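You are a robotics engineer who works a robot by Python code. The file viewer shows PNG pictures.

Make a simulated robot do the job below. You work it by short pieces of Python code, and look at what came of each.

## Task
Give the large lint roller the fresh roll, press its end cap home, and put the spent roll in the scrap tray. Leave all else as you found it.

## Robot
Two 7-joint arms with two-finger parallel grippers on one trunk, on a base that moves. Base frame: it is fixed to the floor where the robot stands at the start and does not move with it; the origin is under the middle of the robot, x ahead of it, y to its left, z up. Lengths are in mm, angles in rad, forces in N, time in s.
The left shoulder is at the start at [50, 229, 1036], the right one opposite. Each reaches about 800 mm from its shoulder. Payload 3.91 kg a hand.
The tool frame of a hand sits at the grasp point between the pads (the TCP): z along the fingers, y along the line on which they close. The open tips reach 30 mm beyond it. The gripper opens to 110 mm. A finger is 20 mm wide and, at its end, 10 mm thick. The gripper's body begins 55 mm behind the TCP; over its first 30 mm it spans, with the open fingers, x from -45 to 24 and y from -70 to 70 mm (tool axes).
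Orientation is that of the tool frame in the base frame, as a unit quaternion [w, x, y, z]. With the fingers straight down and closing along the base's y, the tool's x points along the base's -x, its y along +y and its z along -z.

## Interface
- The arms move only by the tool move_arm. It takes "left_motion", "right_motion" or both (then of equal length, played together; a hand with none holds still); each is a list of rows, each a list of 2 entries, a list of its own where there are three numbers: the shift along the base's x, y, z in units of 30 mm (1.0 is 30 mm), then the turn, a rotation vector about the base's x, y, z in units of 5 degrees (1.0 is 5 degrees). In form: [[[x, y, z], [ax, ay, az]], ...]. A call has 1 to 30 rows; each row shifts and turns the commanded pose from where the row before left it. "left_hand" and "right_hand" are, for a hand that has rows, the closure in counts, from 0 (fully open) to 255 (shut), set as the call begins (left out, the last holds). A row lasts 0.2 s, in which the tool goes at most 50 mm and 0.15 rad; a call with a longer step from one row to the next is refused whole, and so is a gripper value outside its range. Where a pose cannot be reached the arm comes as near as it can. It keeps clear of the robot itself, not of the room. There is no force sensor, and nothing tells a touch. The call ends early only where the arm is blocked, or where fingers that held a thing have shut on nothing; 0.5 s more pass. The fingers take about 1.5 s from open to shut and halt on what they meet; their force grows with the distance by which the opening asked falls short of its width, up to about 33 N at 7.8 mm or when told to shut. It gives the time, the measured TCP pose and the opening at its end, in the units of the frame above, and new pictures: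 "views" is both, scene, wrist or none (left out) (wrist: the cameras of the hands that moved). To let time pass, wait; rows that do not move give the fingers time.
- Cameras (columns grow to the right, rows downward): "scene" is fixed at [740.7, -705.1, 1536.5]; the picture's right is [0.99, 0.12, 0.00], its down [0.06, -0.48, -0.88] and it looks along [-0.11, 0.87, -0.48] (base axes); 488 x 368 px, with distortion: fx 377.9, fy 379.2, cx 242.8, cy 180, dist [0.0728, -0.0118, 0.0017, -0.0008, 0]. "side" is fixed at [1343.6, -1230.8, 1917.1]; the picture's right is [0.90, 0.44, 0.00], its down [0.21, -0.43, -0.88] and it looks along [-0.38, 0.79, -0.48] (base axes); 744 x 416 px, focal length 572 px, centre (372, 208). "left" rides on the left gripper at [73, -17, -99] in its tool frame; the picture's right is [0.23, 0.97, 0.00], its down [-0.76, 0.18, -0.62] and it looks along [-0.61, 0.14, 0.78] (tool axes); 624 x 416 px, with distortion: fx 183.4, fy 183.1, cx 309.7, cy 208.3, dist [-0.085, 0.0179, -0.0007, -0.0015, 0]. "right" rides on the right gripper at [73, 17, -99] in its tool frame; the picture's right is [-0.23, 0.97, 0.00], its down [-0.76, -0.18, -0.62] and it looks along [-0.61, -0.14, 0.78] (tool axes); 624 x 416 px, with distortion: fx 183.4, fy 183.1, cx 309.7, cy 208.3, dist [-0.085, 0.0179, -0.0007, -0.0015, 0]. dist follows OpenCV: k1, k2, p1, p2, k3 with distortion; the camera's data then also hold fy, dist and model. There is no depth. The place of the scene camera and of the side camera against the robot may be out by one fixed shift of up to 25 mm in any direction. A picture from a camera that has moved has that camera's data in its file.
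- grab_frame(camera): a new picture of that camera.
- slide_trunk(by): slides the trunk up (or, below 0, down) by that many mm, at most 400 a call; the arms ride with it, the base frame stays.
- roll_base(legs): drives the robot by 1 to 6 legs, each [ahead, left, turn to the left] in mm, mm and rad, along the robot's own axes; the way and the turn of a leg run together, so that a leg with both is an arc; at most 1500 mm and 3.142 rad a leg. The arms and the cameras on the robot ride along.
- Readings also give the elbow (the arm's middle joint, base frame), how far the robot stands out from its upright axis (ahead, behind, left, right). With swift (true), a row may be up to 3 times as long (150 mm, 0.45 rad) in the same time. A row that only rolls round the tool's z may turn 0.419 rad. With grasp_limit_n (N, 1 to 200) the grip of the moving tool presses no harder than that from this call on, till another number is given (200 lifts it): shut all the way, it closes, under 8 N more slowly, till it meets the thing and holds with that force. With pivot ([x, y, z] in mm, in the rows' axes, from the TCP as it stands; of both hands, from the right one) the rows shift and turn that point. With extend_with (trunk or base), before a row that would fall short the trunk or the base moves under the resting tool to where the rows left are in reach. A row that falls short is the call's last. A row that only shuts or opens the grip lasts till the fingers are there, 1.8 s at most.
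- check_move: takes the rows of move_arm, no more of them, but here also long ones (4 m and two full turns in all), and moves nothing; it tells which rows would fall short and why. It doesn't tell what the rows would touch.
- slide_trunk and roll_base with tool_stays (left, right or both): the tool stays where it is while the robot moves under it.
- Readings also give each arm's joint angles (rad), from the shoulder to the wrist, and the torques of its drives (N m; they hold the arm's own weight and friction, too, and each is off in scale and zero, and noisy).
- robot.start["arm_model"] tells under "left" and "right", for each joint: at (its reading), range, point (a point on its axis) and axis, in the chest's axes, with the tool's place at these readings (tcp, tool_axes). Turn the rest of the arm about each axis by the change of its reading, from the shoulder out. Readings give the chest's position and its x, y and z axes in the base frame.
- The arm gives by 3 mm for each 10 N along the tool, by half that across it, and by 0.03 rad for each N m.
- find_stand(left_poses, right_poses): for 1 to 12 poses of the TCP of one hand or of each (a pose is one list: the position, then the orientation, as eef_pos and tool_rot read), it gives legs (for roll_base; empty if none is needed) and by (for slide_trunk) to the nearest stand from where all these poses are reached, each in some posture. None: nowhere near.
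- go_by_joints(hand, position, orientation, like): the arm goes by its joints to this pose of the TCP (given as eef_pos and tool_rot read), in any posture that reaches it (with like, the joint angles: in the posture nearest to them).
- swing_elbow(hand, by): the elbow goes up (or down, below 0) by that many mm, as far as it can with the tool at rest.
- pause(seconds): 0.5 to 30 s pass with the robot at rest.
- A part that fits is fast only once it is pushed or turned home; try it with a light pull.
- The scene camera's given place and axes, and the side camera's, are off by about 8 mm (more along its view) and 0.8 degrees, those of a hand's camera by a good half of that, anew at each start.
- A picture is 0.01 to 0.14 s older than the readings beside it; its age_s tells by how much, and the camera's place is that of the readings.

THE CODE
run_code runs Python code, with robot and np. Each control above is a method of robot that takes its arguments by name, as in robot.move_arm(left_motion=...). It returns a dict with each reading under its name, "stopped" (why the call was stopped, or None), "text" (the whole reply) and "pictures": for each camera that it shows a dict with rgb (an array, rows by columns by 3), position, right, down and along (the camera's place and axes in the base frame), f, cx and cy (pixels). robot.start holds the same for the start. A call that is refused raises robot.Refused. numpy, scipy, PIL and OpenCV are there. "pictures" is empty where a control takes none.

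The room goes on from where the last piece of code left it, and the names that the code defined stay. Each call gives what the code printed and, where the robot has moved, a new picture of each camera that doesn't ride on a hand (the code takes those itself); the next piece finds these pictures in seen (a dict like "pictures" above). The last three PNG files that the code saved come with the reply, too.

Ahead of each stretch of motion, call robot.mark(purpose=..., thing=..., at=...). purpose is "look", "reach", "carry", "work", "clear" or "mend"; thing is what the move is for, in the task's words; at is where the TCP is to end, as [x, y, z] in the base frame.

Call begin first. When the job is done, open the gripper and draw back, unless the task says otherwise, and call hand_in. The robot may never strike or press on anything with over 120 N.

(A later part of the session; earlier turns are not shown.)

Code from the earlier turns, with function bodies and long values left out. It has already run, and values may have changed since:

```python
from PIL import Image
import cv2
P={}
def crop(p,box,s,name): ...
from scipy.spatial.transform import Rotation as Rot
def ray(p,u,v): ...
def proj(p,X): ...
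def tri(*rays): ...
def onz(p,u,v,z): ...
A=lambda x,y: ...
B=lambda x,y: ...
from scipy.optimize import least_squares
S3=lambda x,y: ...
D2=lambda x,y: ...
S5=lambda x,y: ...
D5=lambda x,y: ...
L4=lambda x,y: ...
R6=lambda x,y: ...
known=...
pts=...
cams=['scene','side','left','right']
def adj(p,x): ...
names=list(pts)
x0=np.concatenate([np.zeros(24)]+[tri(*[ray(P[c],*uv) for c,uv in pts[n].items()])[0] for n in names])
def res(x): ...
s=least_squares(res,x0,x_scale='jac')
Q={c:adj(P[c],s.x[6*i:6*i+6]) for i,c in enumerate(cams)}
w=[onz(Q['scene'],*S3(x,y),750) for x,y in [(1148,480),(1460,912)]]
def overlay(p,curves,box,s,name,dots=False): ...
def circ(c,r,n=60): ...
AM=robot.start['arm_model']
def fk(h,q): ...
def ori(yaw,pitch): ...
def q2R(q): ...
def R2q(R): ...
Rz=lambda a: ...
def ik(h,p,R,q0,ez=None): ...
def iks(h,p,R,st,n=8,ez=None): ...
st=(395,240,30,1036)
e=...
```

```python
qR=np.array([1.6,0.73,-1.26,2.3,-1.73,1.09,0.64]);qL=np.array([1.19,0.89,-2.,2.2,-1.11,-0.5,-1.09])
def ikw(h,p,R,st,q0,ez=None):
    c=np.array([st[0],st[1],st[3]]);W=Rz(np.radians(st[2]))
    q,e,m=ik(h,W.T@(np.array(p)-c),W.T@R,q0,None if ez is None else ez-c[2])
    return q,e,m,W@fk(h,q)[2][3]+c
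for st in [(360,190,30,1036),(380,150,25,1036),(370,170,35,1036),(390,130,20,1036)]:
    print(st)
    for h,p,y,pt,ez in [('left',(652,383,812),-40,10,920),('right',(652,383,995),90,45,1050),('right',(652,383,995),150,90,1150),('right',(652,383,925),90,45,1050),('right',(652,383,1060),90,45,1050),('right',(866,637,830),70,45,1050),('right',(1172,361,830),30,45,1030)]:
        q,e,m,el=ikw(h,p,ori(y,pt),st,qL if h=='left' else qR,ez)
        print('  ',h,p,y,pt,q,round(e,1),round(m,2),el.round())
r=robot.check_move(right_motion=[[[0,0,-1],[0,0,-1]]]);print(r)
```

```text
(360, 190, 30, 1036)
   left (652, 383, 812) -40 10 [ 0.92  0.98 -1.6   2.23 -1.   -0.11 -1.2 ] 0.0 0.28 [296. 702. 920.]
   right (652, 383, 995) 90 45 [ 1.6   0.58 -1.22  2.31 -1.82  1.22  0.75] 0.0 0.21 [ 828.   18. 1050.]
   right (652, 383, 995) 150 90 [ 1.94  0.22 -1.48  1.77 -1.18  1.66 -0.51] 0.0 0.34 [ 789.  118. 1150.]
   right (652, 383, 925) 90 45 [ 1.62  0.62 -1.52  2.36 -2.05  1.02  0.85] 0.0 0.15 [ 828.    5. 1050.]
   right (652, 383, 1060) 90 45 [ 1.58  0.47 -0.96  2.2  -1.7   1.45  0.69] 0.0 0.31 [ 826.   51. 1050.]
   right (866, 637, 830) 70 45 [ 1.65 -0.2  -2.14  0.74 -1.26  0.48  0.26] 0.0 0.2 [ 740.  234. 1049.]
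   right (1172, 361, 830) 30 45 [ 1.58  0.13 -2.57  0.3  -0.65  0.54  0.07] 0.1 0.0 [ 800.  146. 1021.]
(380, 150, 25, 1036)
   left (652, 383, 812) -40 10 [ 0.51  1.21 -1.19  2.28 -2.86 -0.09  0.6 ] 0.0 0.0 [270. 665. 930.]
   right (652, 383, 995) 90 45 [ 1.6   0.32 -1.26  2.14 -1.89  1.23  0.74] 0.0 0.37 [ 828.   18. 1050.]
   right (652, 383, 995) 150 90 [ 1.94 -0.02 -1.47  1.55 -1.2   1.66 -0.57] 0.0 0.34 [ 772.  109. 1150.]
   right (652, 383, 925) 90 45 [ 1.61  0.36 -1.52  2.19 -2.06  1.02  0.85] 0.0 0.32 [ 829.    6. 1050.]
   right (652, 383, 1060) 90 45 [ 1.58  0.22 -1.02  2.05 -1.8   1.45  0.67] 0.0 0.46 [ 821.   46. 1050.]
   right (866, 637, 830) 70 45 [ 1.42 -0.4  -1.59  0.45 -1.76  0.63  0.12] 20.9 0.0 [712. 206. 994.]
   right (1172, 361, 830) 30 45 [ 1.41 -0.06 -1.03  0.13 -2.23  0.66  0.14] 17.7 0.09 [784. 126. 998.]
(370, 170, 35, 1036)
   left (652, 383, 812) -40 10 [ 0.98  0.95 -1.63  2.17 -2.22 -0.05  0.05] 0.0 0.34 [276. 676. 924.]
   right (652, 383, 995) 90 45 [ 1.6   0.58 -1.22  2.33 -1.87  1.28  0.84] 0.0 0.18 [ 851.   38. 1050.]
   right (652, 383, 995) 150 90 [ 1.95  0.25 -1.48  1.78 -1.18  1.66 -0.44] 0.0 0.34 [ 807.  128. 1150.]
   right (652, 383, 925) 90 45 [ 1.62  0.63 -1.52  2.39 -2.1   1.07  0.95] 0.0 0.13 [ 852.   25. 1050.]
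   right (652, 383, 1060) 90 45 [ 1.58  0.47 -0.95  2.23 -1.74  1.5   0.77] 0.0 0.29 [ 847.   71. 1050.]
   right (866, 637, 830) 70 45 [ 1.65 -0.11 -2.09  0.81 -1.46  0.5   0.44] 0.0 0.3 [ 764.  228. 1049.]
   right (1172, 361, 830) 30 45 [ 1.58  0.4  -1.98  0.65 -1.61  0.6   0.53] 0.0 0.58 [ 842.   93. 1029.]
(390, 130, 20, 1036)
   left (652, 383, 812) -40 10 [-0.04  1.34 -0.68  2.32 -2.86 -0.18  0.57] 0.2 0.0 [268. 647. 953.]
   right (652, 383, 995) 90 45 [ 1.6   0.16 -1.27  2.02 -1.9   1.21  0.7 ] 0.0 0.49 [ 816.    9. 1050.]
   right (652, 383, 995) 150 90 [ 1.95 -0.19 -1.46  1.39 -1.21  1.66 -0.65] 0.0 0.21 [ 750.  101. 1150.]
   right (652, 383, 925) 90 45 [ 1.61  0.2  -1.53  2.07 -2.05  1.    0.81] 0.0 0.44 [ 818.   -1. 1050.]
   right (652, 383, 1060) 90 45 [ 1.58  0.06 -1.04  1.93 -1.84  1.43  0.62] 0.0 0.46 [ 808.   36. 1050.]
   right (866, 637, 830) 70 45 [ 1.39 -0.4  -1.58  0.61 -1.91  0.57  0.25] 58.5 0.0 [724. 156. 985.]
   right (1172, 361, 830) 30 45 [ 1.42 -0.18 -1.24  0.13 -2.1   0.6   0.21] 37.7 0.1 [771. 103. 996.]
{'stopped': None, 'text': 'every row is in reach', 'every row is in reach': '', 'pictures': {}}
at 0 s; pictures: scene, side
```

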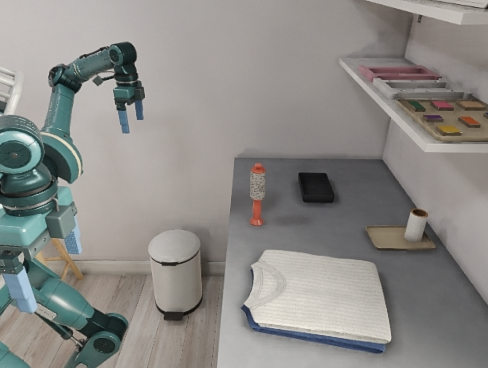

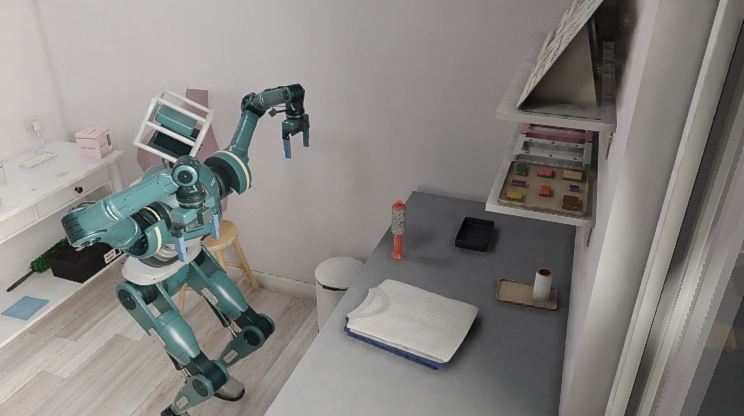

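```python
from scipy.spatial.transform import Slerp
state=dict(robot.start)
def upd(r):
    for k,v in r.items():
        if k!='pictures':state[k]=v
    return r
def pose(h):return np.array(state[h+'_eef_pos'],float),q2R(state[h+'_tool_rot'])
def rows_from(ps):
    out=[]
    for (p0,R0),(p1,R1) in zip(ps[:-1],ps[1:]):
        out.append([((np.array(p1)-np.array(p0))/30).tolist(),(np.degrees(Rot.from_matrix(R1@R0.T).as_rotvec())/5).tolist()])
    return out
def loc(p,R,st):
    W=Rz(np.radians(st[2]));return W.T@(np.array(p,float)-[st[0],st[1],0]),W.T@R
st=(380,170,35)
Lw=[((555,520,900),-55,20),((652,383,812),-55,10)]
print(robot.check_move(left_motion=rows_from([pose('left')]+[loc(p,ori(y,t),st) for p,y,t in Lw]))['text'])
for pt,yw in [(40,100),(45,95),(30,105)]:
    Rw=[((690,280,1080),yw,pt),((652,383,995),yw,pt),((652,383,1060),yw,pt),((820,400,1000),80,pt),((840,400,810),70,pt),((800,330,930),90,pt),((652,383,925),yw,pt),((652,383,1060),yw,pt),((830,560,980),70,pt),((866,620,830),65,pt),((900,500,930),50,pt),((1080,300,870),30,pt),((1172,361,830),30,pt),((1000,330,950),50,pt),((652,383,1060),yw,pt),((652,383,925),yw,pt)]
    rr=rows_from([pose('right')]+[loc(p,ori(y,t),st) for p,y,t in Rw])
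    ll=rows_from([pose('left')]+[loc(p,ori(y,t),st) for p,y,t in Lw]);ll+=[[[0,0,0],[0,0,0]]]*(len(rr)-len(ll))
    print(pt,yw,robot.check_move(right_motion=rr,left_motion=ll)['text'])
```

```text
left hand would fall short: row 2 (row 2: joint 1, 5 at its end (1 is at the shoulder); short by 172.0 mm and 0.175 rad; another posture of the arm reaches the last pose; with extend_with the robot looks for a place from which the rows are in reach)
40 100 left hand would fall short: row 2, 3, 4, 5, 6, 7, 8, 9, 10, 11, 12, 13, 14, 15, 16 (row 2: joint 1, 5 at its end (1 is at the shoulder); short by 172.0 mm and 0.175 rad; another posture of the arm reaches the last pose; with extend_with the robot looks for a place from which the rows are in reach)
45 95 left hand would fall short: row 2, 3, 4, 5, 6, 7, 8, 9, 10, 11, 12, 13, 14, 15, 16 (row 2: joint 1, 5 at its end (1 is at the shoulder); short by 172.0 mm and 0.175 rad; another posture of the arm reaches the last pose; with extend_with the robot looks for a place from which the rows are in reach)
30 105 left hand would fall short: row 2, 3, 4, 5, 6, 7, 8, 9, 10, 11, 12, 13, 14, 15, 16 (row 2: joint 1, 5 at its end (1 is at the shoulder); short by 172.0 mm and 0.175 rad; another posture of the arm reaches the last pose; with extend_with the robot looks for a place from which the rows are in reach)
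at 0 s; pictures: scene, side
```

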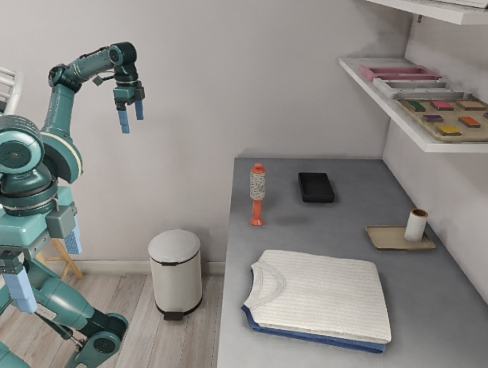

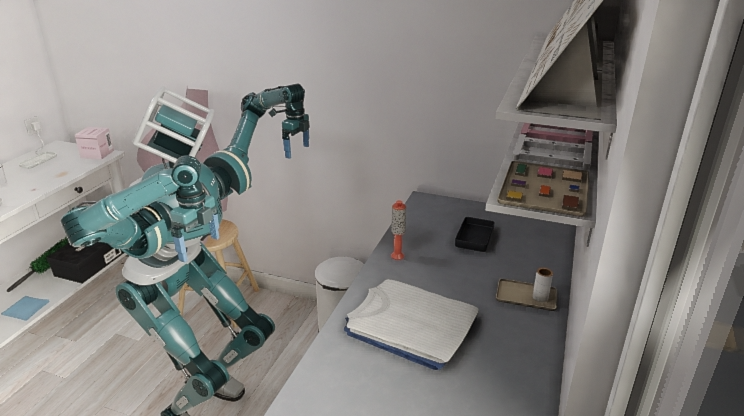

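```python
for y in [-20,-40,-55,-70]:
  for ez in [850,950]:
    q,e,m,el=ikw('left',(652,383,812),ori(y,10),(380,170,35,1036),np.array([1,1,-1.6,2.1,0,0.3 if y<-40 else -.3,-2]),ez);print(y,ez,q,e.round(1),el.round())
for Lw in [[((570,500,1000),-55,40),((652,383,812),-55,10)],
 [((560,470,1080),-55,50),((570,470,880),-50,15),((652,383,812),-50,10)],
 [((540,430,900),-25,20),((652,383,812),-25,10)],
 [((560,430,1080),-60,70),((560,420,860),-25,15),((652,383,812),-25,10)],
 [((600,480,1100),-80,80),((580,490,870),-60,15),((652,383,812),-60,10)]]:
    print(Lw,robot.check_move(left_motion=rows_from([pose('left')]+[loc(p,ori(y,t),st) for p,y,t in Lw]))['text'])
```

```text
-20 850 [ 0.45  0.89 -1.22  2.34 -0.32 -0.4  -2.09] 0.0 [237. 630. 850.]
-20 950 [ 1.2   0.87 -2.03  2.34 -0.83 -0.69 -1.29] 0.0 [322. 683. 950.]
-40 850 [ 0.43  0.89 -1.01  2.2  -1.52  0.29 -0.83] 0.0 [236. 630. 851.]
-40 950 [ 0.95  0.97 -1.61  2.2   0.81  0.05 -3.  ] 0.2 [275. 676. 924.]
-55 850 [ 0.52  0.84 -0.99  2.04 -1.04  0.61 -1.27] 0.0 [260. 634. 851.]
-55 950 [ 1.15  0.92 -1.75  2.04 -0.1   0.37 -2.04] 0.0 [305. 684. 950.]
-70 850 [ 0.63  0.75 -1.02  1.87 -0.89  0.93 -1.41] 0.0 [297. 635. 851.]
-70 950 [ 1.19  0.83 -1.73  1.87 -0.27  0.7  -1.88] 0.0 [334. 681. 950.]
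[((570, 500, 1000), -55, 40), ((652, 383, 812), -55, 10)] left hand would fall short: row 2 (row 2: joint 1, 5 at its end (1 is at the shoulder); short by 110.0 mm and 0.244 rad; another posture of the arm reaches the last pose; with extend_with the robot looks for a place from which the rows are in reach)
[((560, 470, 1080), -55, 50), ((570, 470, 880), -50, 15), ((652, 383, 812), -50, 10)] left hand would fall short: row 2, 3 (row 2: joint 1, 5 at its end (1 is at the shoulder); short by 17.0 mm and 0.052 rad; another posture of the arm reaches the last pose; with extend_with the robot looks for a place from which the rows are in reach)
[((540, 430, 900), -25, 20), ((652, 383, 812), -25, 10)] left hand would fall short: row 1, 2 (row 1: joint 4 at its end (1 is at the shoulder); short by 93.0 mm and 0.611 rad; another posture of the arm reaches the last pose; with extend_with the robot looks for a place from which the rows are in reach)
[((560, 430, 1080), -60, 70), ((560, 420, 860), -25, 15), ((652, 383, 812), -25, 10)] left hand would fall short: row 2, 3 (row 2: joint 4 at its end (1 is at the shoulder); short by 123.0 mm and 0.628 rad; another posture of the arm reaches the last pose; with extend_with the robot looks for a place from which the rows are in reach)
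[((600, 480, 1100), -80, 80), ((580, 490, 870), -60, 15), ((652, 383, 812), -60, 10)] left hand would fall short: row 2, 3 (row 2: joint 1, 5 at its end (1 is at the shoulder); short by 28.0 mm and 0.14 rad; another posture of the arm reaches the last pose; with extend_with the robot looks for a place from which the rows are in reach)
at 0 s; pictures: scene, side
```

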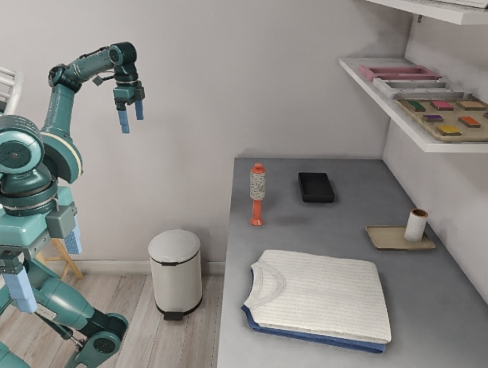

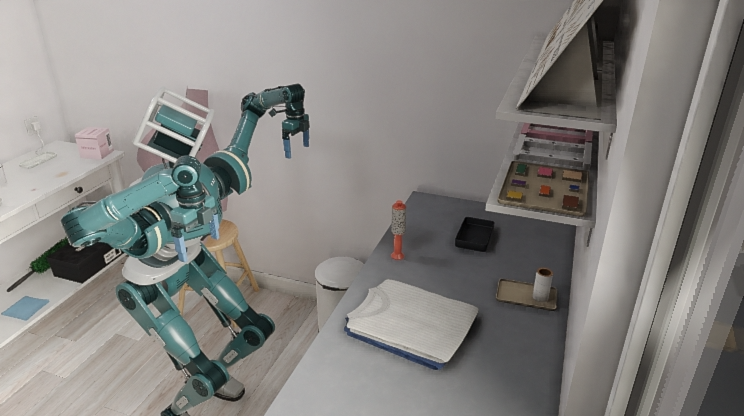

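```python
from scipy.interpolate import PchipInterpolator
cmd={h:pose(h) for h in ['left','right']}
def plan(h,wps,v=40,w=0.125,n=None):
    ps=[cmd[h]]+[(np.array(p,float),R) for p,R in wps]
    d=[max(np.linalg.norm(b[0]-a[0])/v,Rot.from_matrix(b[1]@a[1].T).magnitude()/w,1e-3) for a,b in zip(ps[:-1],ps[1:])]
    s=np.concatenate([[0],np.cumsum(d)])
    fp=PchipInterpolator(s,np.array([p for p,_ in ps]));fr=Slerp(s,Rot.from_matrix(np.array([R for _,R in ps])))
    if n is None:n=int(np.ceil(s[-1]))+(2 if s[-1]>2 else 0)
    sp=np.minimum(1,np.minimum(np.arange(n)+1,n-np.arange(n))/3);u=np.concatenate([[0],np.cumsum(sp)]);u=np.clip(u/u[-1]*s[-1],0,s[-1])
    return [(fp(x),fr(x).as_matrix()) for x in u]
def cnt(w):return int(round(255*(1-w/110)))
def report(hs=('left','right')):
    for h in hs:
        p,R=pose(h);print(h,p,'err',p-cmd[h][0],'rot err deg',np.degrees(Rot.from_matrix(R@cmd[h][1].T).as_rotvec()),'w',state[h+'_gripper_width'],'\n   q',state[h+'_joint angles'],'elbow',state[h+'_elbow'],'\n   tq',state[h+'_joint torques'])
    print('t',state['t'],'chest',state['chest position'],'stopped',state['stopped'])
def go(left=None,right=None,lw=None,rw=None,v=40,w=0.125,dry=False,**kw):
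    W={h:x for h,x in [('left',left),('right',right)] if x is not None}
    n=max(len(plan(h,x,v,w))-1 for h,x in W.items())
    pl={h:plan(h,x,v,w,n) for h,x in W.items()}
    a={h+'_motion':rows_from(pl[h]) for h in pl}
    t=robot.check_move(**a)['text']
    if dry or 'every row' not in t:
        print('NOT MOVED',n,t);return pl
    if lw is not None:a['left_hand']=cnt(lw)
    if rw is not None:a['right_hand']=cnt(rw)
    r=upd(robot.move_arm(**a,**kw))
    for h in pl:cmd[h]=pl[h][-1]
    report(list(pl))
    if r['stopped']:print(r['text'])
    return r
def snap(c):
    r=robot.grab_frame(camera=c);return r['pictures'][c]
pL=np.array([300,160,870.]);RL=ori(-90,12)
q,e,m=ik('left',pL-[0,0,1036],RL,np.array([0.5,0.9,-1.0,2.1,2.1,-0.7,1.87]),850-1036);print(q,e,m,fk('left',q)[2][3])
assert e<1 and m>0.1
robot.mark(purpose='reach',thing='lint roller handle',at=[652,383,812])
r=upd(robot.go_by_joints(hand='left',position=pL.tolist(),orientation=R2q(RL),like=q.tolist()))
cmd['left']=(pL,RL);report(['left'])
robot.mark(purpose='reach',thing='end cap',at=[652,383,995])
go(right=[loc((672,270,1040),ori(100,40),st)])
print(state['stands out'])
```

```text
[-0.18  0.93  0.02  2.23  2.17 -1.13  1.94] 0.001188014588936174 0.27946176293525316 [  36.29  477.49 -185.88]
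Traceback (most recent call last):
  File "code10", line 38, in <module>
    r=upd(robot.go_by_joints(hand='left',position=pL.tolist(),orientation=R2q(RL),like=q.tolist()))
          ~~~~~~~~~~~~~~~~~~^^^^^^^^^^^^^^^^^^^^^^^^^^^^^^^^^^^^^^^^^^^^^^^^^^^^^^^^^^^^^^^^^^^^^^
Refused: it found no way there; nothing moved
at 0 s; pictures: scene, side
```

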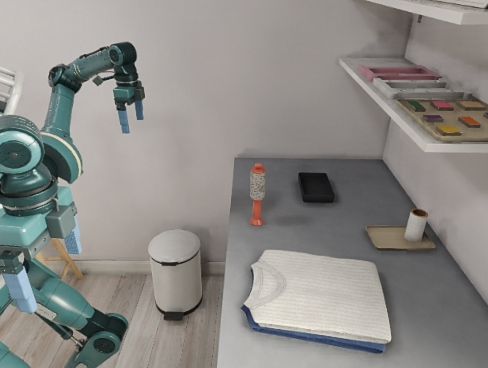

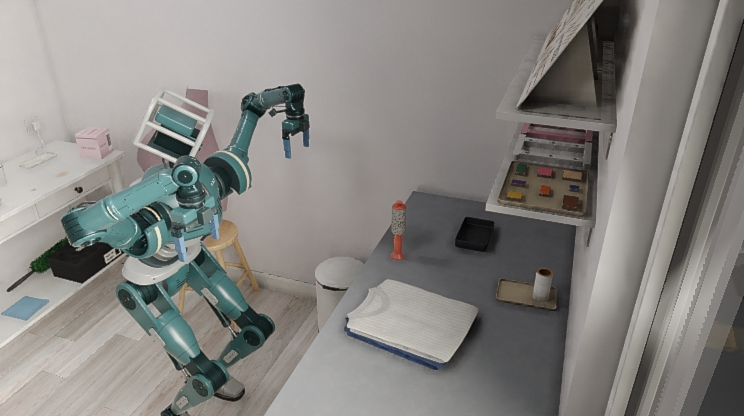

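```python
def ik3(h,p,R,q0,j,val):
    lo,hi=np.array(AM[h]['range']).T
    def f(q):
        t,Rr,pts=fk(h,q)
        return [*(t-p),*(200*Rot.from_matrix(Rr@R.T).as_rotvec()),20*(q[j]-val)]
    s=least_squares(f,np.clip(q0,lo+1e-3,hi-1e-3),bounds=(lo,hi),max_nfev=80)
    return s.x,np.linalg.norm(s.fun[:6])
q0=np.array(state['left_joint angles'])
C0=np.array([0,0,1036.])
for pl_,yw in [((300,160,870),-90),((320,170,880),-100)]:
  for j3 in [0,-.4,-.8,-1.2]:
    q,e=ik3('left',np.array(pl_)-C0,ori(yw,12),np.array([0.5,0.9,-1.0,2.1,2.1,-0.7,1.87]),2,j3)
    path=[fk('left',q0+(q-q0)*s) for s in np.linspace(0,1,9)]
    ps=[pose('left')]+[(a+C0,b) for a,b,c in path[1:]]+[loc((652,383,812),ori(yw+35,10),st)]
    print(pl_,j3,q,round(e,1),(fk('left',q)[2][3]+C0).round(),[p.round().tolist() for p,_ in ps[::2]])
    print('   ',robot.check_move(left_motion=rows_from(ps))['text'])
```

```text
(300, 160, 870) 0 [-0.18  0.98 -0.    2.23  2.2  -1.1   1.91] 0.0 [ 38. 486. 861.] [[250.0, 377.0, 1130.0], [297.0, 348.0, 1035.0], [315.0, 294.0, 951.0], [312.0, 226.0, 894.0], [300.0, 160.0, 870.0]]
    every row is in reach
(300, 160, 870) -0.4 [ 0.02  1.37 -0.4   2.23  2.61 -0.82  1.54] 0.0 [ 70. 531. 965.] [[250.0, 377.0, 1130.0], [293.0, 342.0, 1041.0], [311.0, 287.0, 964.0], [311.0, 223.0, 908.0], [300.0, 160.0, 870.0]]
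    every row is in reach
(300, 160, 870) -0.8 [ 0.37  1.45 -0.8   2.23  2.74 -0.77  1.41] 0.0 [ 82. 535. 993.] [[250.0, 377.0, 1130.0], [287.0, 346.0, 1043.0], [306.0, 293.0, 970.0], [311.0, 228.0, 914.0], [300.0, 160.0, 870.0]]
    every row is in reach
(300, 160, 870) -1.2 [ 0.75  1.48 -1.2   2.23  2.81 -0.75  1.35] 0.0 [  88.  536. 1006.] [[250.0, 377.0, 1130.0], [281.0, 352.0, 1044.0], [302.0, 300.0, 973.0], [310.0, 232.0, 917.0], [300.0, 160.0, 870.0]]
    every row is in reach
(320, 170, 880) 0 [ 0.07  0.73 -0.    2.07  2.13 -1.49  2.03] 0.0 [ 86. 437. 808.] [[250.0, 377.0, 1130.0], [292.0, 364.0, 1046.0], [317.0, 319.0, 966.0], [324.0, 250.0, 907.0], [320.0, 170.0, 880.0]]
    every row is in reach
(320, 170, 880) -0.4 [ 0.22  1.16 -0.4   2.07  2.46 -1.16  1.72] 0.0 [ 96. 510. 912.] [[250.0, 377.0, 1130.0], [291.0, 358.0, 1050.0], [316.0, 313.0, 975.0], [325.0, 248.0, 917.0], [320.0, 170.0, 880.0]]
    every row is in reach
(320, 170, 880) -0.8 [ 0.52  1.31 -0.8   2.07  2.64 -1.06  1.55] 0.0 [109. 525. 961.] [[250.0, 377.0, 1130.0], [285.0, 360.0, 1051.0], [311.0, 316.0, 981.0], [324.0, 250.0, 923.0], [320.0, 170.0, 880.0]]
    every row is in reach
(320, 170, 880) -1.2 [ 0.87  1.36 -1.2   2.07  2.75 -1.01  1.45] 0.0 [118. 528. 988.] [[250.0, 377.0, 1130.0], [280.0, 365.0, 1051.0], [307.0, 319.0, 983.0], [323.0, 251.0, 927.0], [320.0, 170.0, 880.0]]
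    every row is in reach
at 0 s; pictures: scene, side
```

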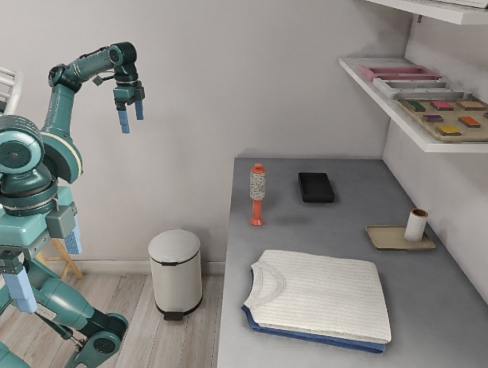

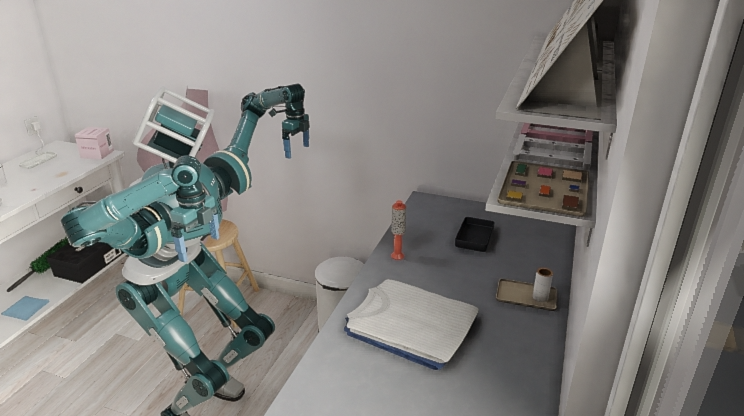

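```python
q,e=ik3('left',pL-C0,RL,np.array([0.5,0.9,-1.0,2.1,2.1,-0.7,1.87]),2,-0.2)
path=[fk('left',q0+(q-q0)*s) for s in np.linspace(0,1,9)]
Lw=[(a+C0,b) for a,b,c in path[1:-1]]+[(pL,RL)]
robot.mark(purpose='reach',thing='lint roller handle and end cap',at=[652,383,812])
r=go(left=Lw,right=[loc((672,270,1040),ori(100,40),st)],lw=80,rw=60)
print(state['stands out'])
P1={c:snap(c) for c in cams}
Image.fromarray(np.vstack([P1['left']['rgb'],P1['right']['rgb']])).save('c.png')
```

```text
left [299.2 160.6 869.4] err [-0.8  0.6 -0.6] rot err deg [-0.   -0.03 -0.29] w 80.0 
   q [-0.127, 1.243, -0.192, 2.234, 2.452, -0.897, 1.686] elbow [54.6, 522.2, 930.8] 
   tq [4.08, 7.23, 4.61, 2.0, 0.71, 0.03, 0.02]
right [ 298.5  -84.3 1040.2] err [1.95 1.27 0.2 ] rot err deg [-0.24  0.36 -0.  ] w 60.2 
   q [2.588, 1.117, -2.019, 2.508, -1.11, 0.691, 0.232] elbow [136.9, -498.8, 1160.0] 
   tq [5.79, -3.67, 3.61, -2.25, 0.04, -0.86, 0.1]
t 4.8 chest [0.5, 0.9, 1035.0] stopped None
[355.0, 295.0, 593.0, 563.0]
at 5 s; pictures: scene, side, c.png
```

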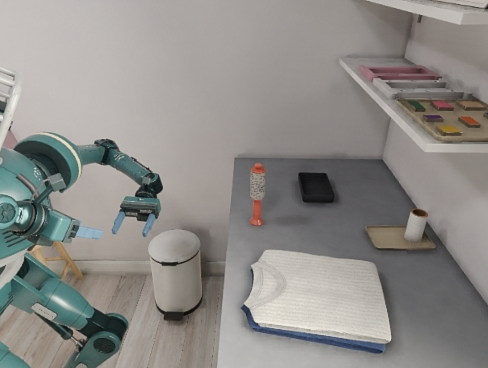

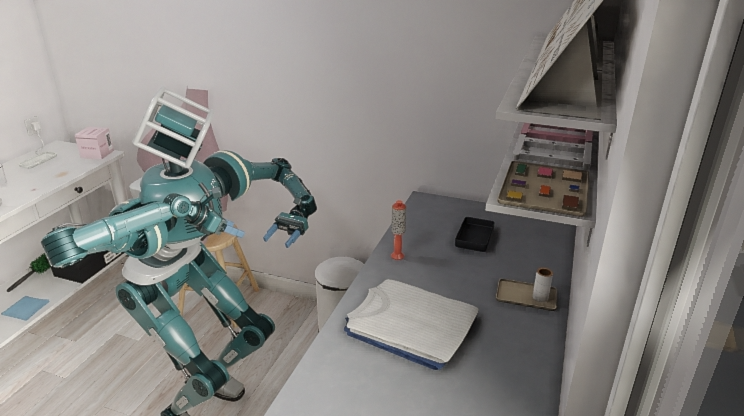

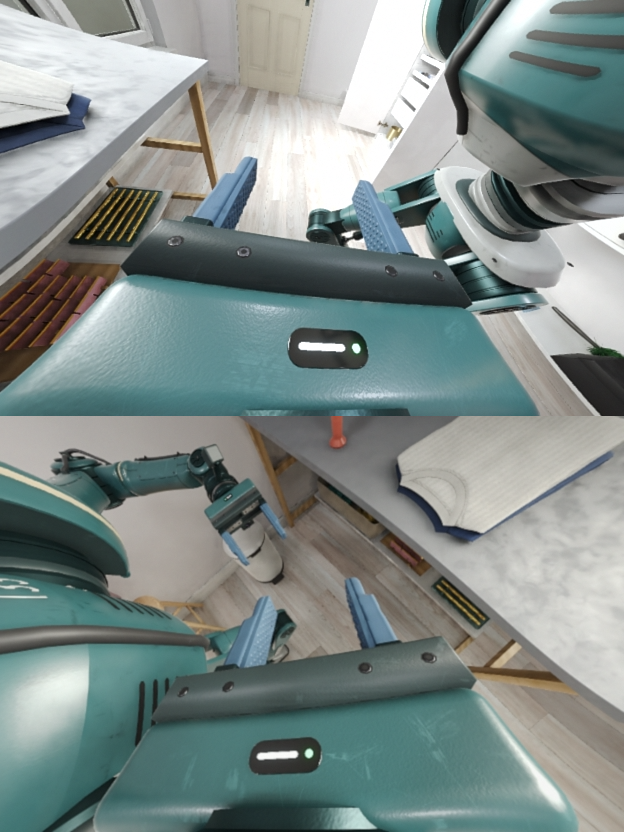

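```python
x,y,h0=state['robot x, y, heading'];th=np.radians(35)-h0
d=Rz(-h0)[:2,:2]@np.array([380-x,170-y])
V=np.array([[np.sin(th),-(1-np.cos(th))],[1-np.cos(th),np.sin(th)]])/th
al=np.linalg.solve(V,d);print(al,th)
robot.mark(purpose='reach',thing='lint roller',at=[652,383,812])
r=upd(robot.roll_base(legs=[[float(al[0]),float(al[1]),float(th)]]));print(r['text'])
cmd={h:pose(h) for h in ['left','right']}
P2={c:snap(c) for c in cams}
crop(P2['left'],(0,0,624,300),2.5,'a.png');crop(P2['right'],(0,0,624,300),2.5,'b.png')
```

```text
[418.59  45.98] 0.6088652381980153
t: 7.5
left_eef_pos: [530.8, 468.7, 869.8]
left_tool_rot: [0.292, 0.689, -0.361, 0.557]
left_gripper_width: 80.0
left_joint angles: [-0.126, 1.243, -0.192, 2.234, 2.452, -0.897, 1.686]
left_joint torques: [3.41, 7.12, 4.58, 2.18, 0.72, 0.1, 0.05]
left_elbow: [123.3, 625.9, 930.0]
right_eef_pos: [671.5, 267.4, 1041.1]
right_tool_rot: [-0.322, 0.585, 0.694, 0.268]
right_gripper_width: 60.2
right_joint angles: [2.588, 1.117, -2.019, 2.508, -1.108, 0.691, 0.23]
right_joint torques: [6.16, -4.06, 3.29, -2.15, -0.06, -1.0, 0.16]
right_elbow: [774.8, -164.3, 1158.5]
trunk travel left (down, up): [-256.0, 247.0]
robot x, y, heading: [377.8, 168.4, 0.606]
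stands out: [356.0, 295.0, 594.0, 563.0]
chest position: [378.0, 165.4, 1036.0]
chest axes: [[0.8209, 0.5711, -0.0002], [-0.5711, 0.8209, -0.0001], [0.0001, 0.0002, 1.0]]
at 8 s; pictures: scene, side, a.png, b.png
```

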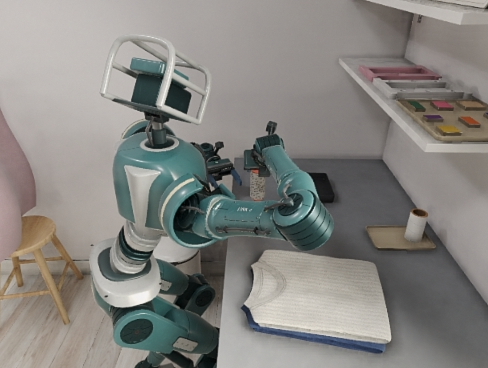

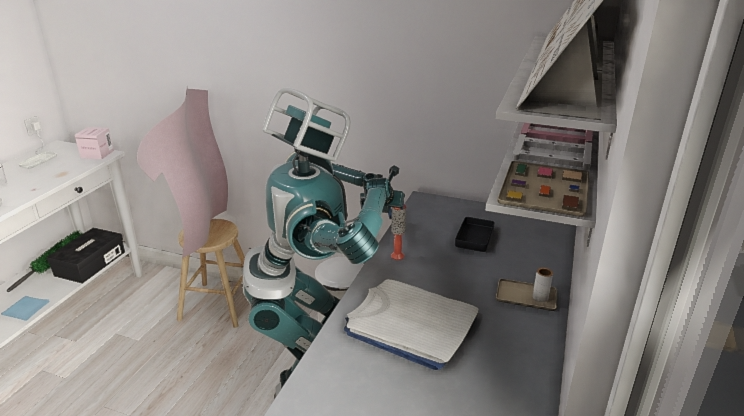

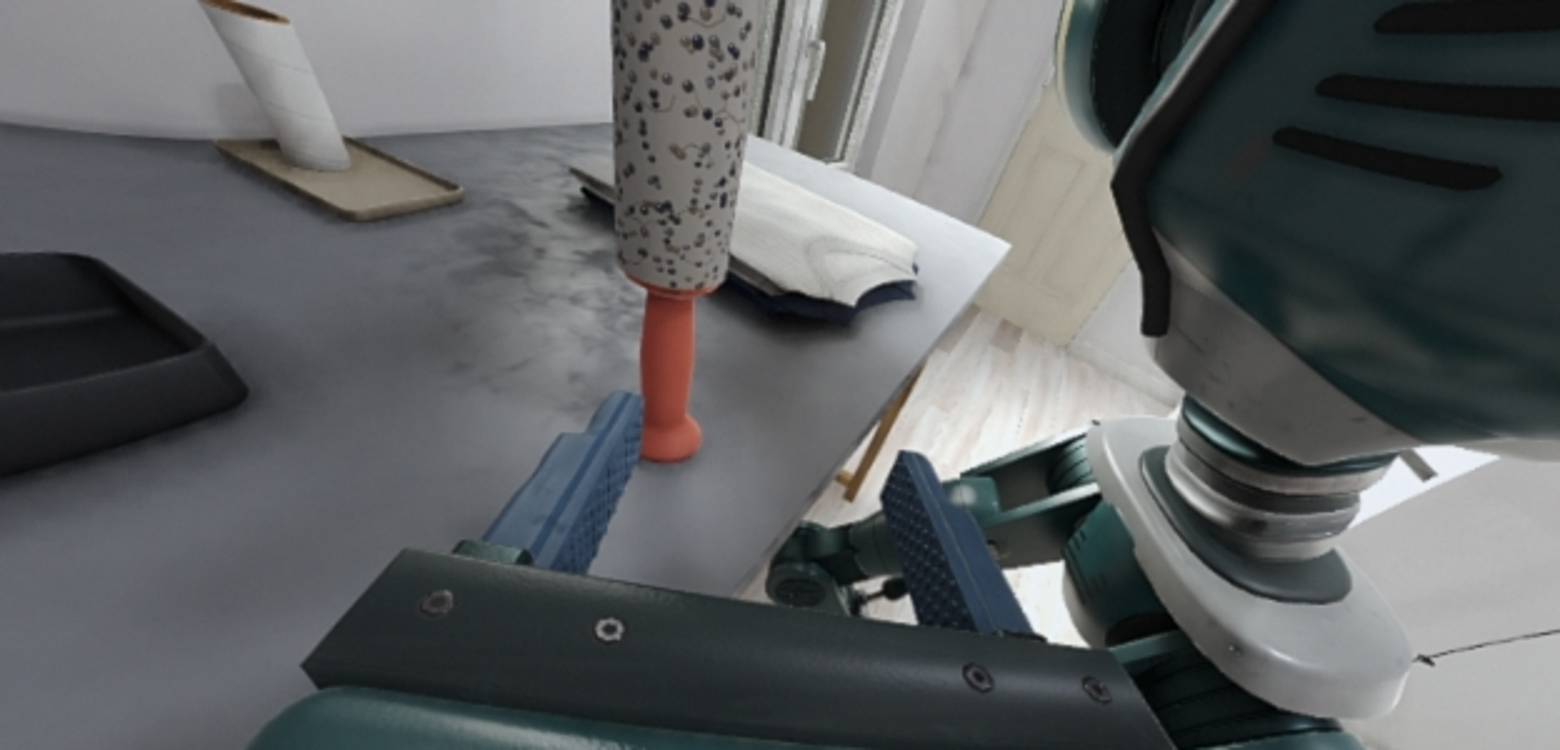

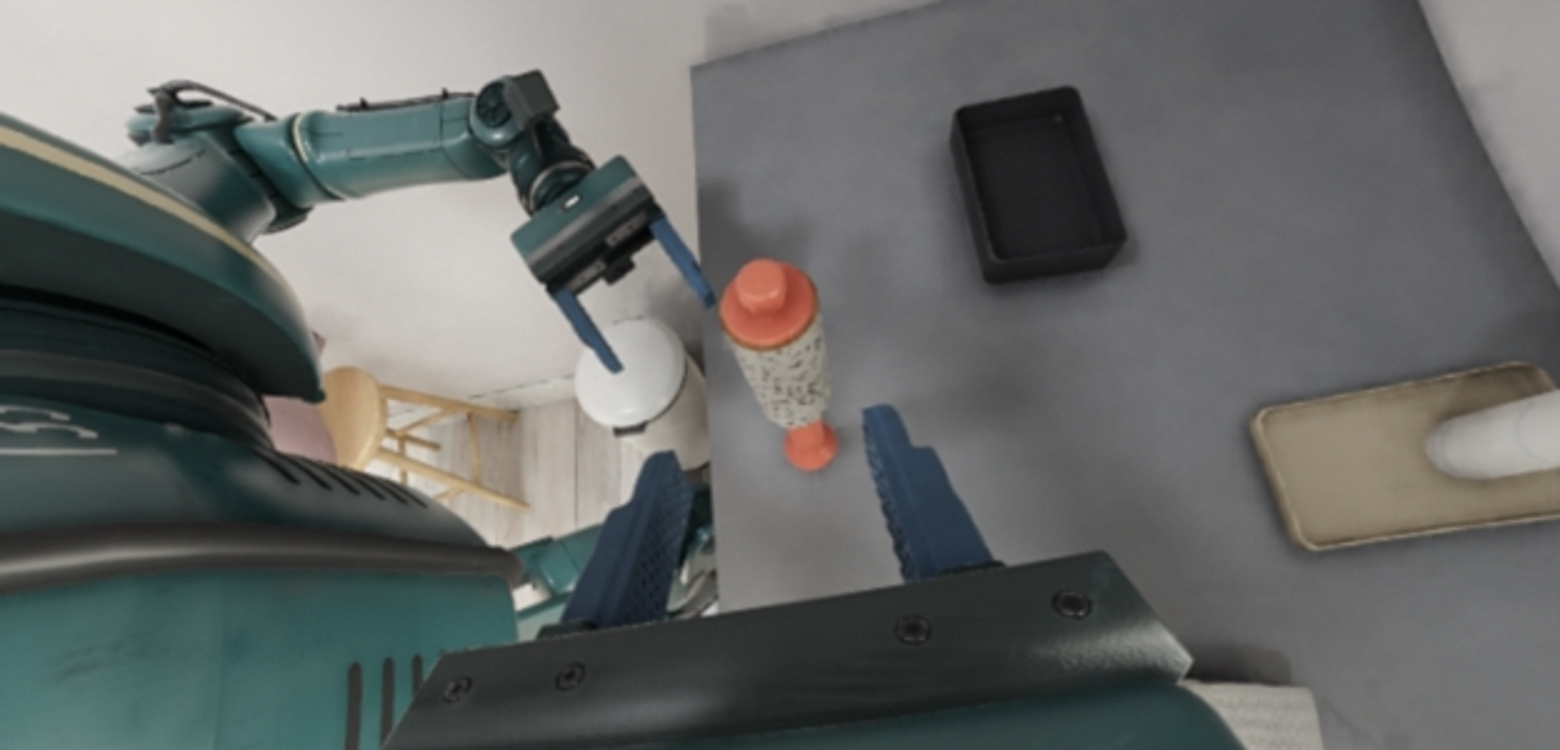

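```python
def snapavg(c,n=4):
    ps=[snap(c) for _ in range(n)]
    p=dict(ps[-1]);p['rgb']=np.mean([x['rgb'].astype(float) for x in ps],0).round().astype(np.uint8)
    r=upd(robot.grab_frame(camera=c))
    p['tcp']={h:pose(h) for h in ['left','right']};p['w']={h:state[h+'_gripper_width'] for h in ['left','right']};p['cam']=c
    return p
P2={c:snapavg(c) for c in cams}
print(robot.grab_frame(camera='left')['text'])
crop(P2['right'],(230,90,380,210),9,'a.png');crop(P2['left'],(200,70,400,220),7,'b.png')
for c in ['left','right']:
    p,R=P2[c]['tcp'][c];print(R.T@(P2[c]['position']-p),[(R.T@P2[c][k]).round(4).tolist() for k in ['right','down','along']])
```

```text
taken
[ 72.38 -17.02 -99.45] [[0.2252, 0.9743, 0.0001], [-0.7628, 0.1764, -0.622], [-0.6061, 0.14, 0.7829]]
[ 72.84  17.16 -98.43] [[-0.2252, 0.9743, -0.0004], [-0.7619, -0.1764, -0.6231], [-0.6072, -0.14, 0.7821]]
at 8 s; pictures: a.png, b.png
```

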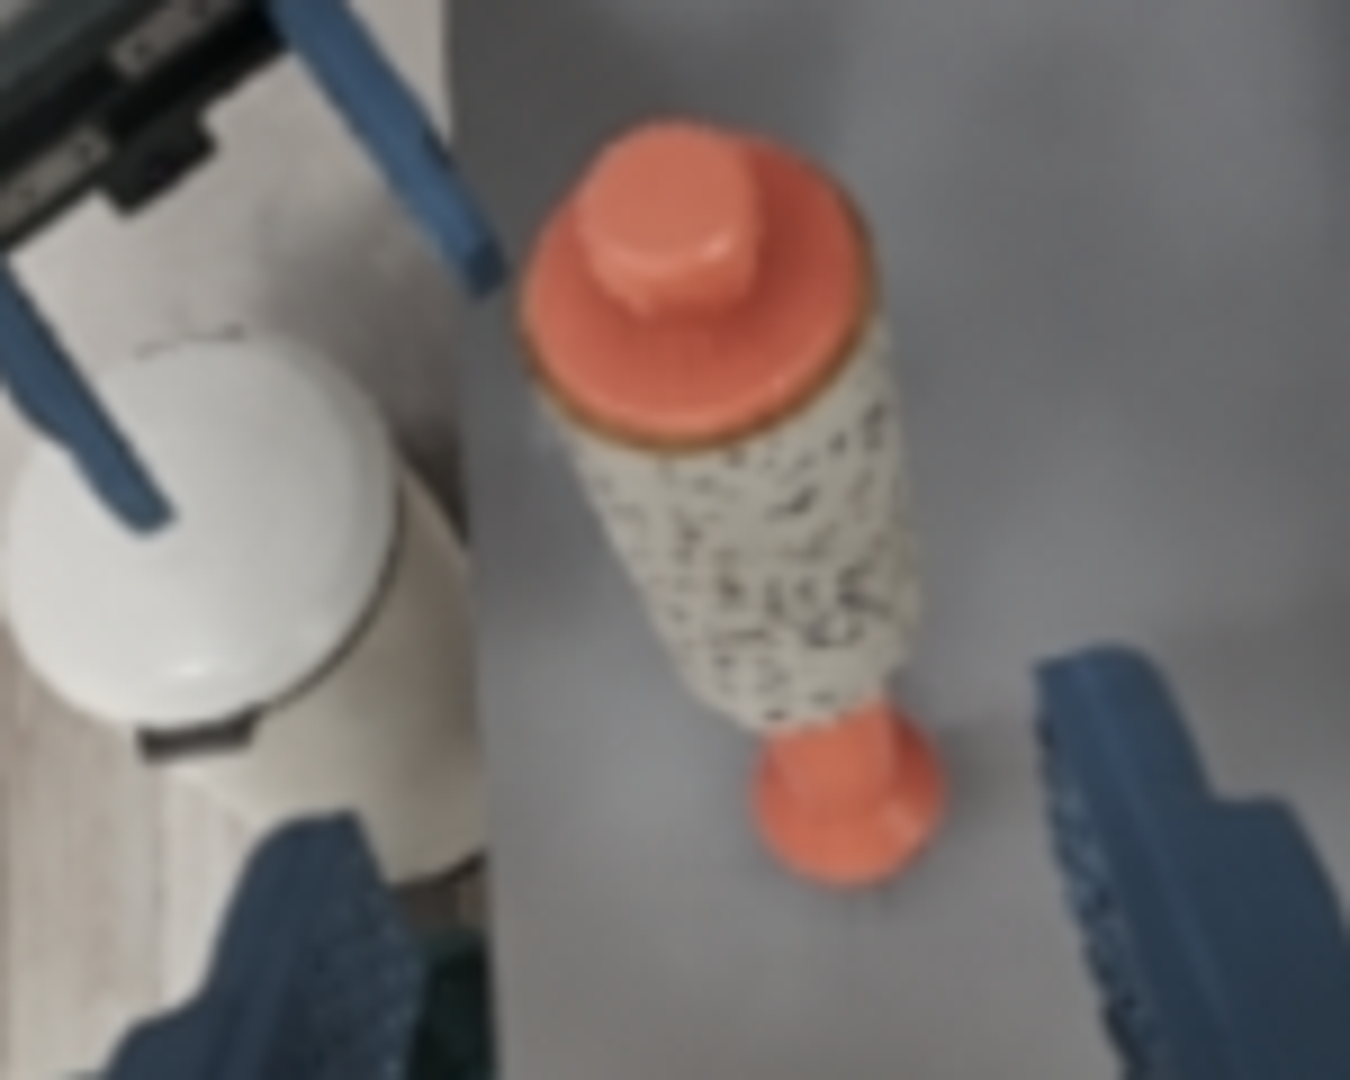

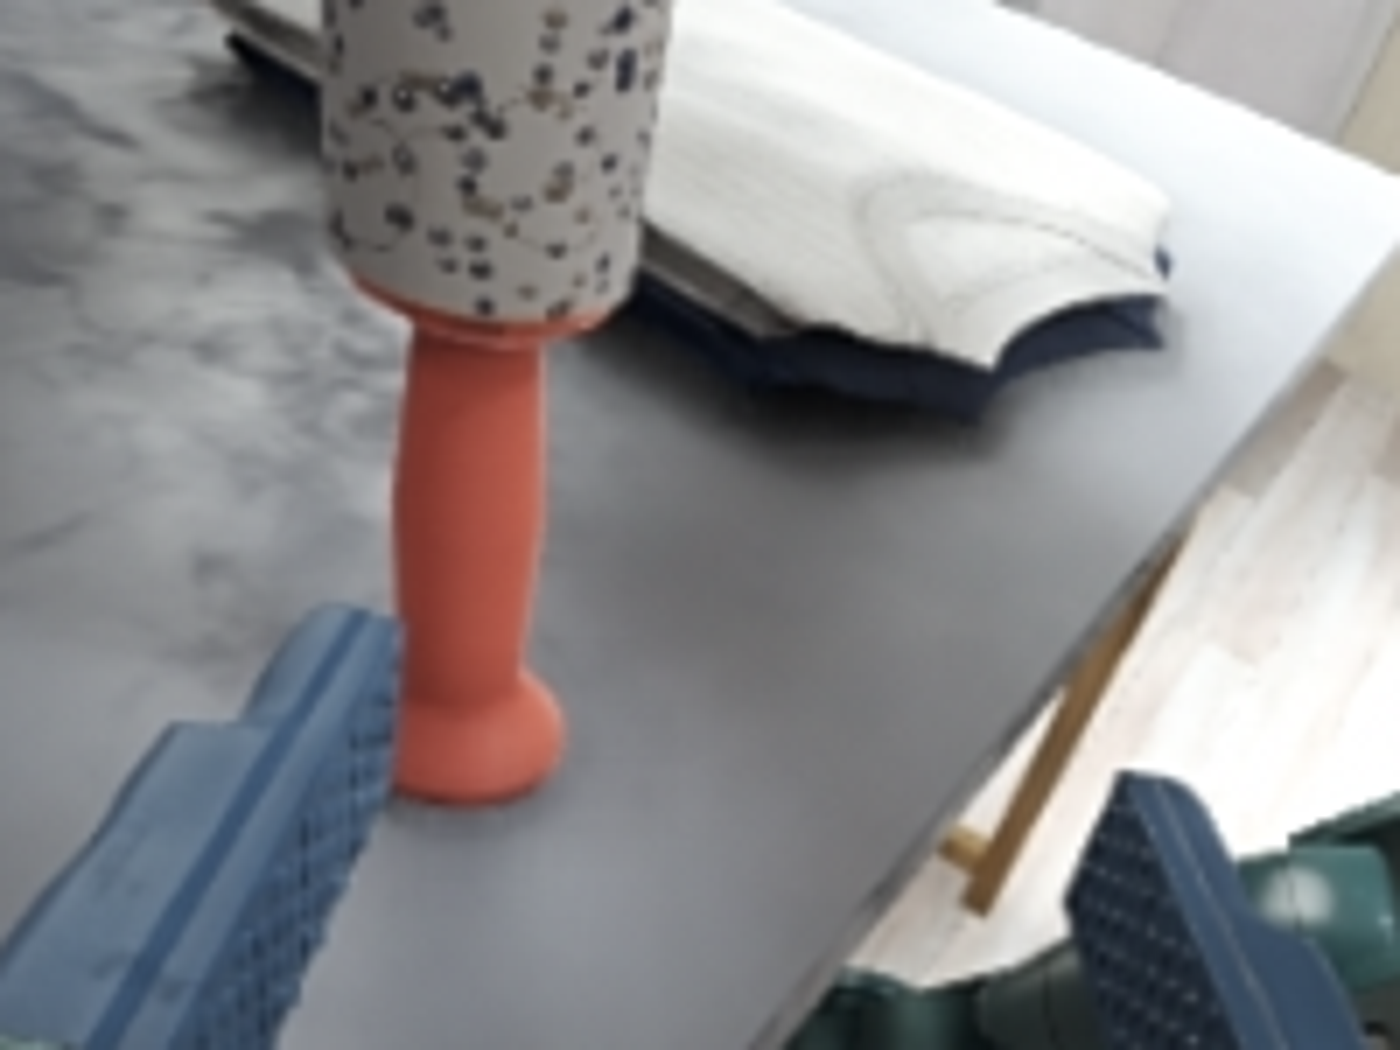

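```python
R9=lambda x,y:(230+x/9-.5,90+y/9-.5)
L7=lambda x,y:(200+x/7-.5,70+y/7-.5)
F=lambda x,y:(x/2.5-.5,y/2.5-.5)
print(tri(ray(P2['right'],*R9(849,790)),ray(P2['left'],*L7(468,733))))
print(tri(ray(P2['right'],*F(1252,410)),ray(P2['left'],*F(352,214))))
print(tri(ray(P2['right'],*F(1457,450)),ray(P2['left'],*F(318,162))))
def fingers(p,h):
    t,R=p['tcp'][h];w=p['w'][h];out=[]
    for s in [1,-1]:
        a=np.array([[10,s*w/2,-30],[10,s*w/2,30],[-10,s*w/2,30],[-10,s*w/2,-30],[-10,s*w/2,30],[-10,s*(w/2+10),30],[10,s*(w/2+10),30],[10,s*w/2,30]])
        out.append(a@R.T+t)
    return out
c=tri(ray(P2['right'],*R9(849,790)),ray(P2['left'],*L7(468,733)))[0]
M=[circ([c[0],c[1],z],r) for z,r in [(753,22),(860,24),(960,24),(985,11)]]
overlay(P2['right'],M+fingers(P2['right'],'right')+fingers(P2['right'],'left'),(230,90,380,210),9,'a.png')
overlay(P2['left'],M+fingers(P2['left'],'left'),(200,70,400,220),7,'b.png')
```

```text
(array([652.27, 385.62, 763.97]), [0.1, 0.1])
(array([1021.16,  402.98,  772.02]), [0.1, 0.1])
(array([1168.58,  369.66,  763.62]), [4.0, 4.0])
at 8 s; pictures: a.png, b.png
```

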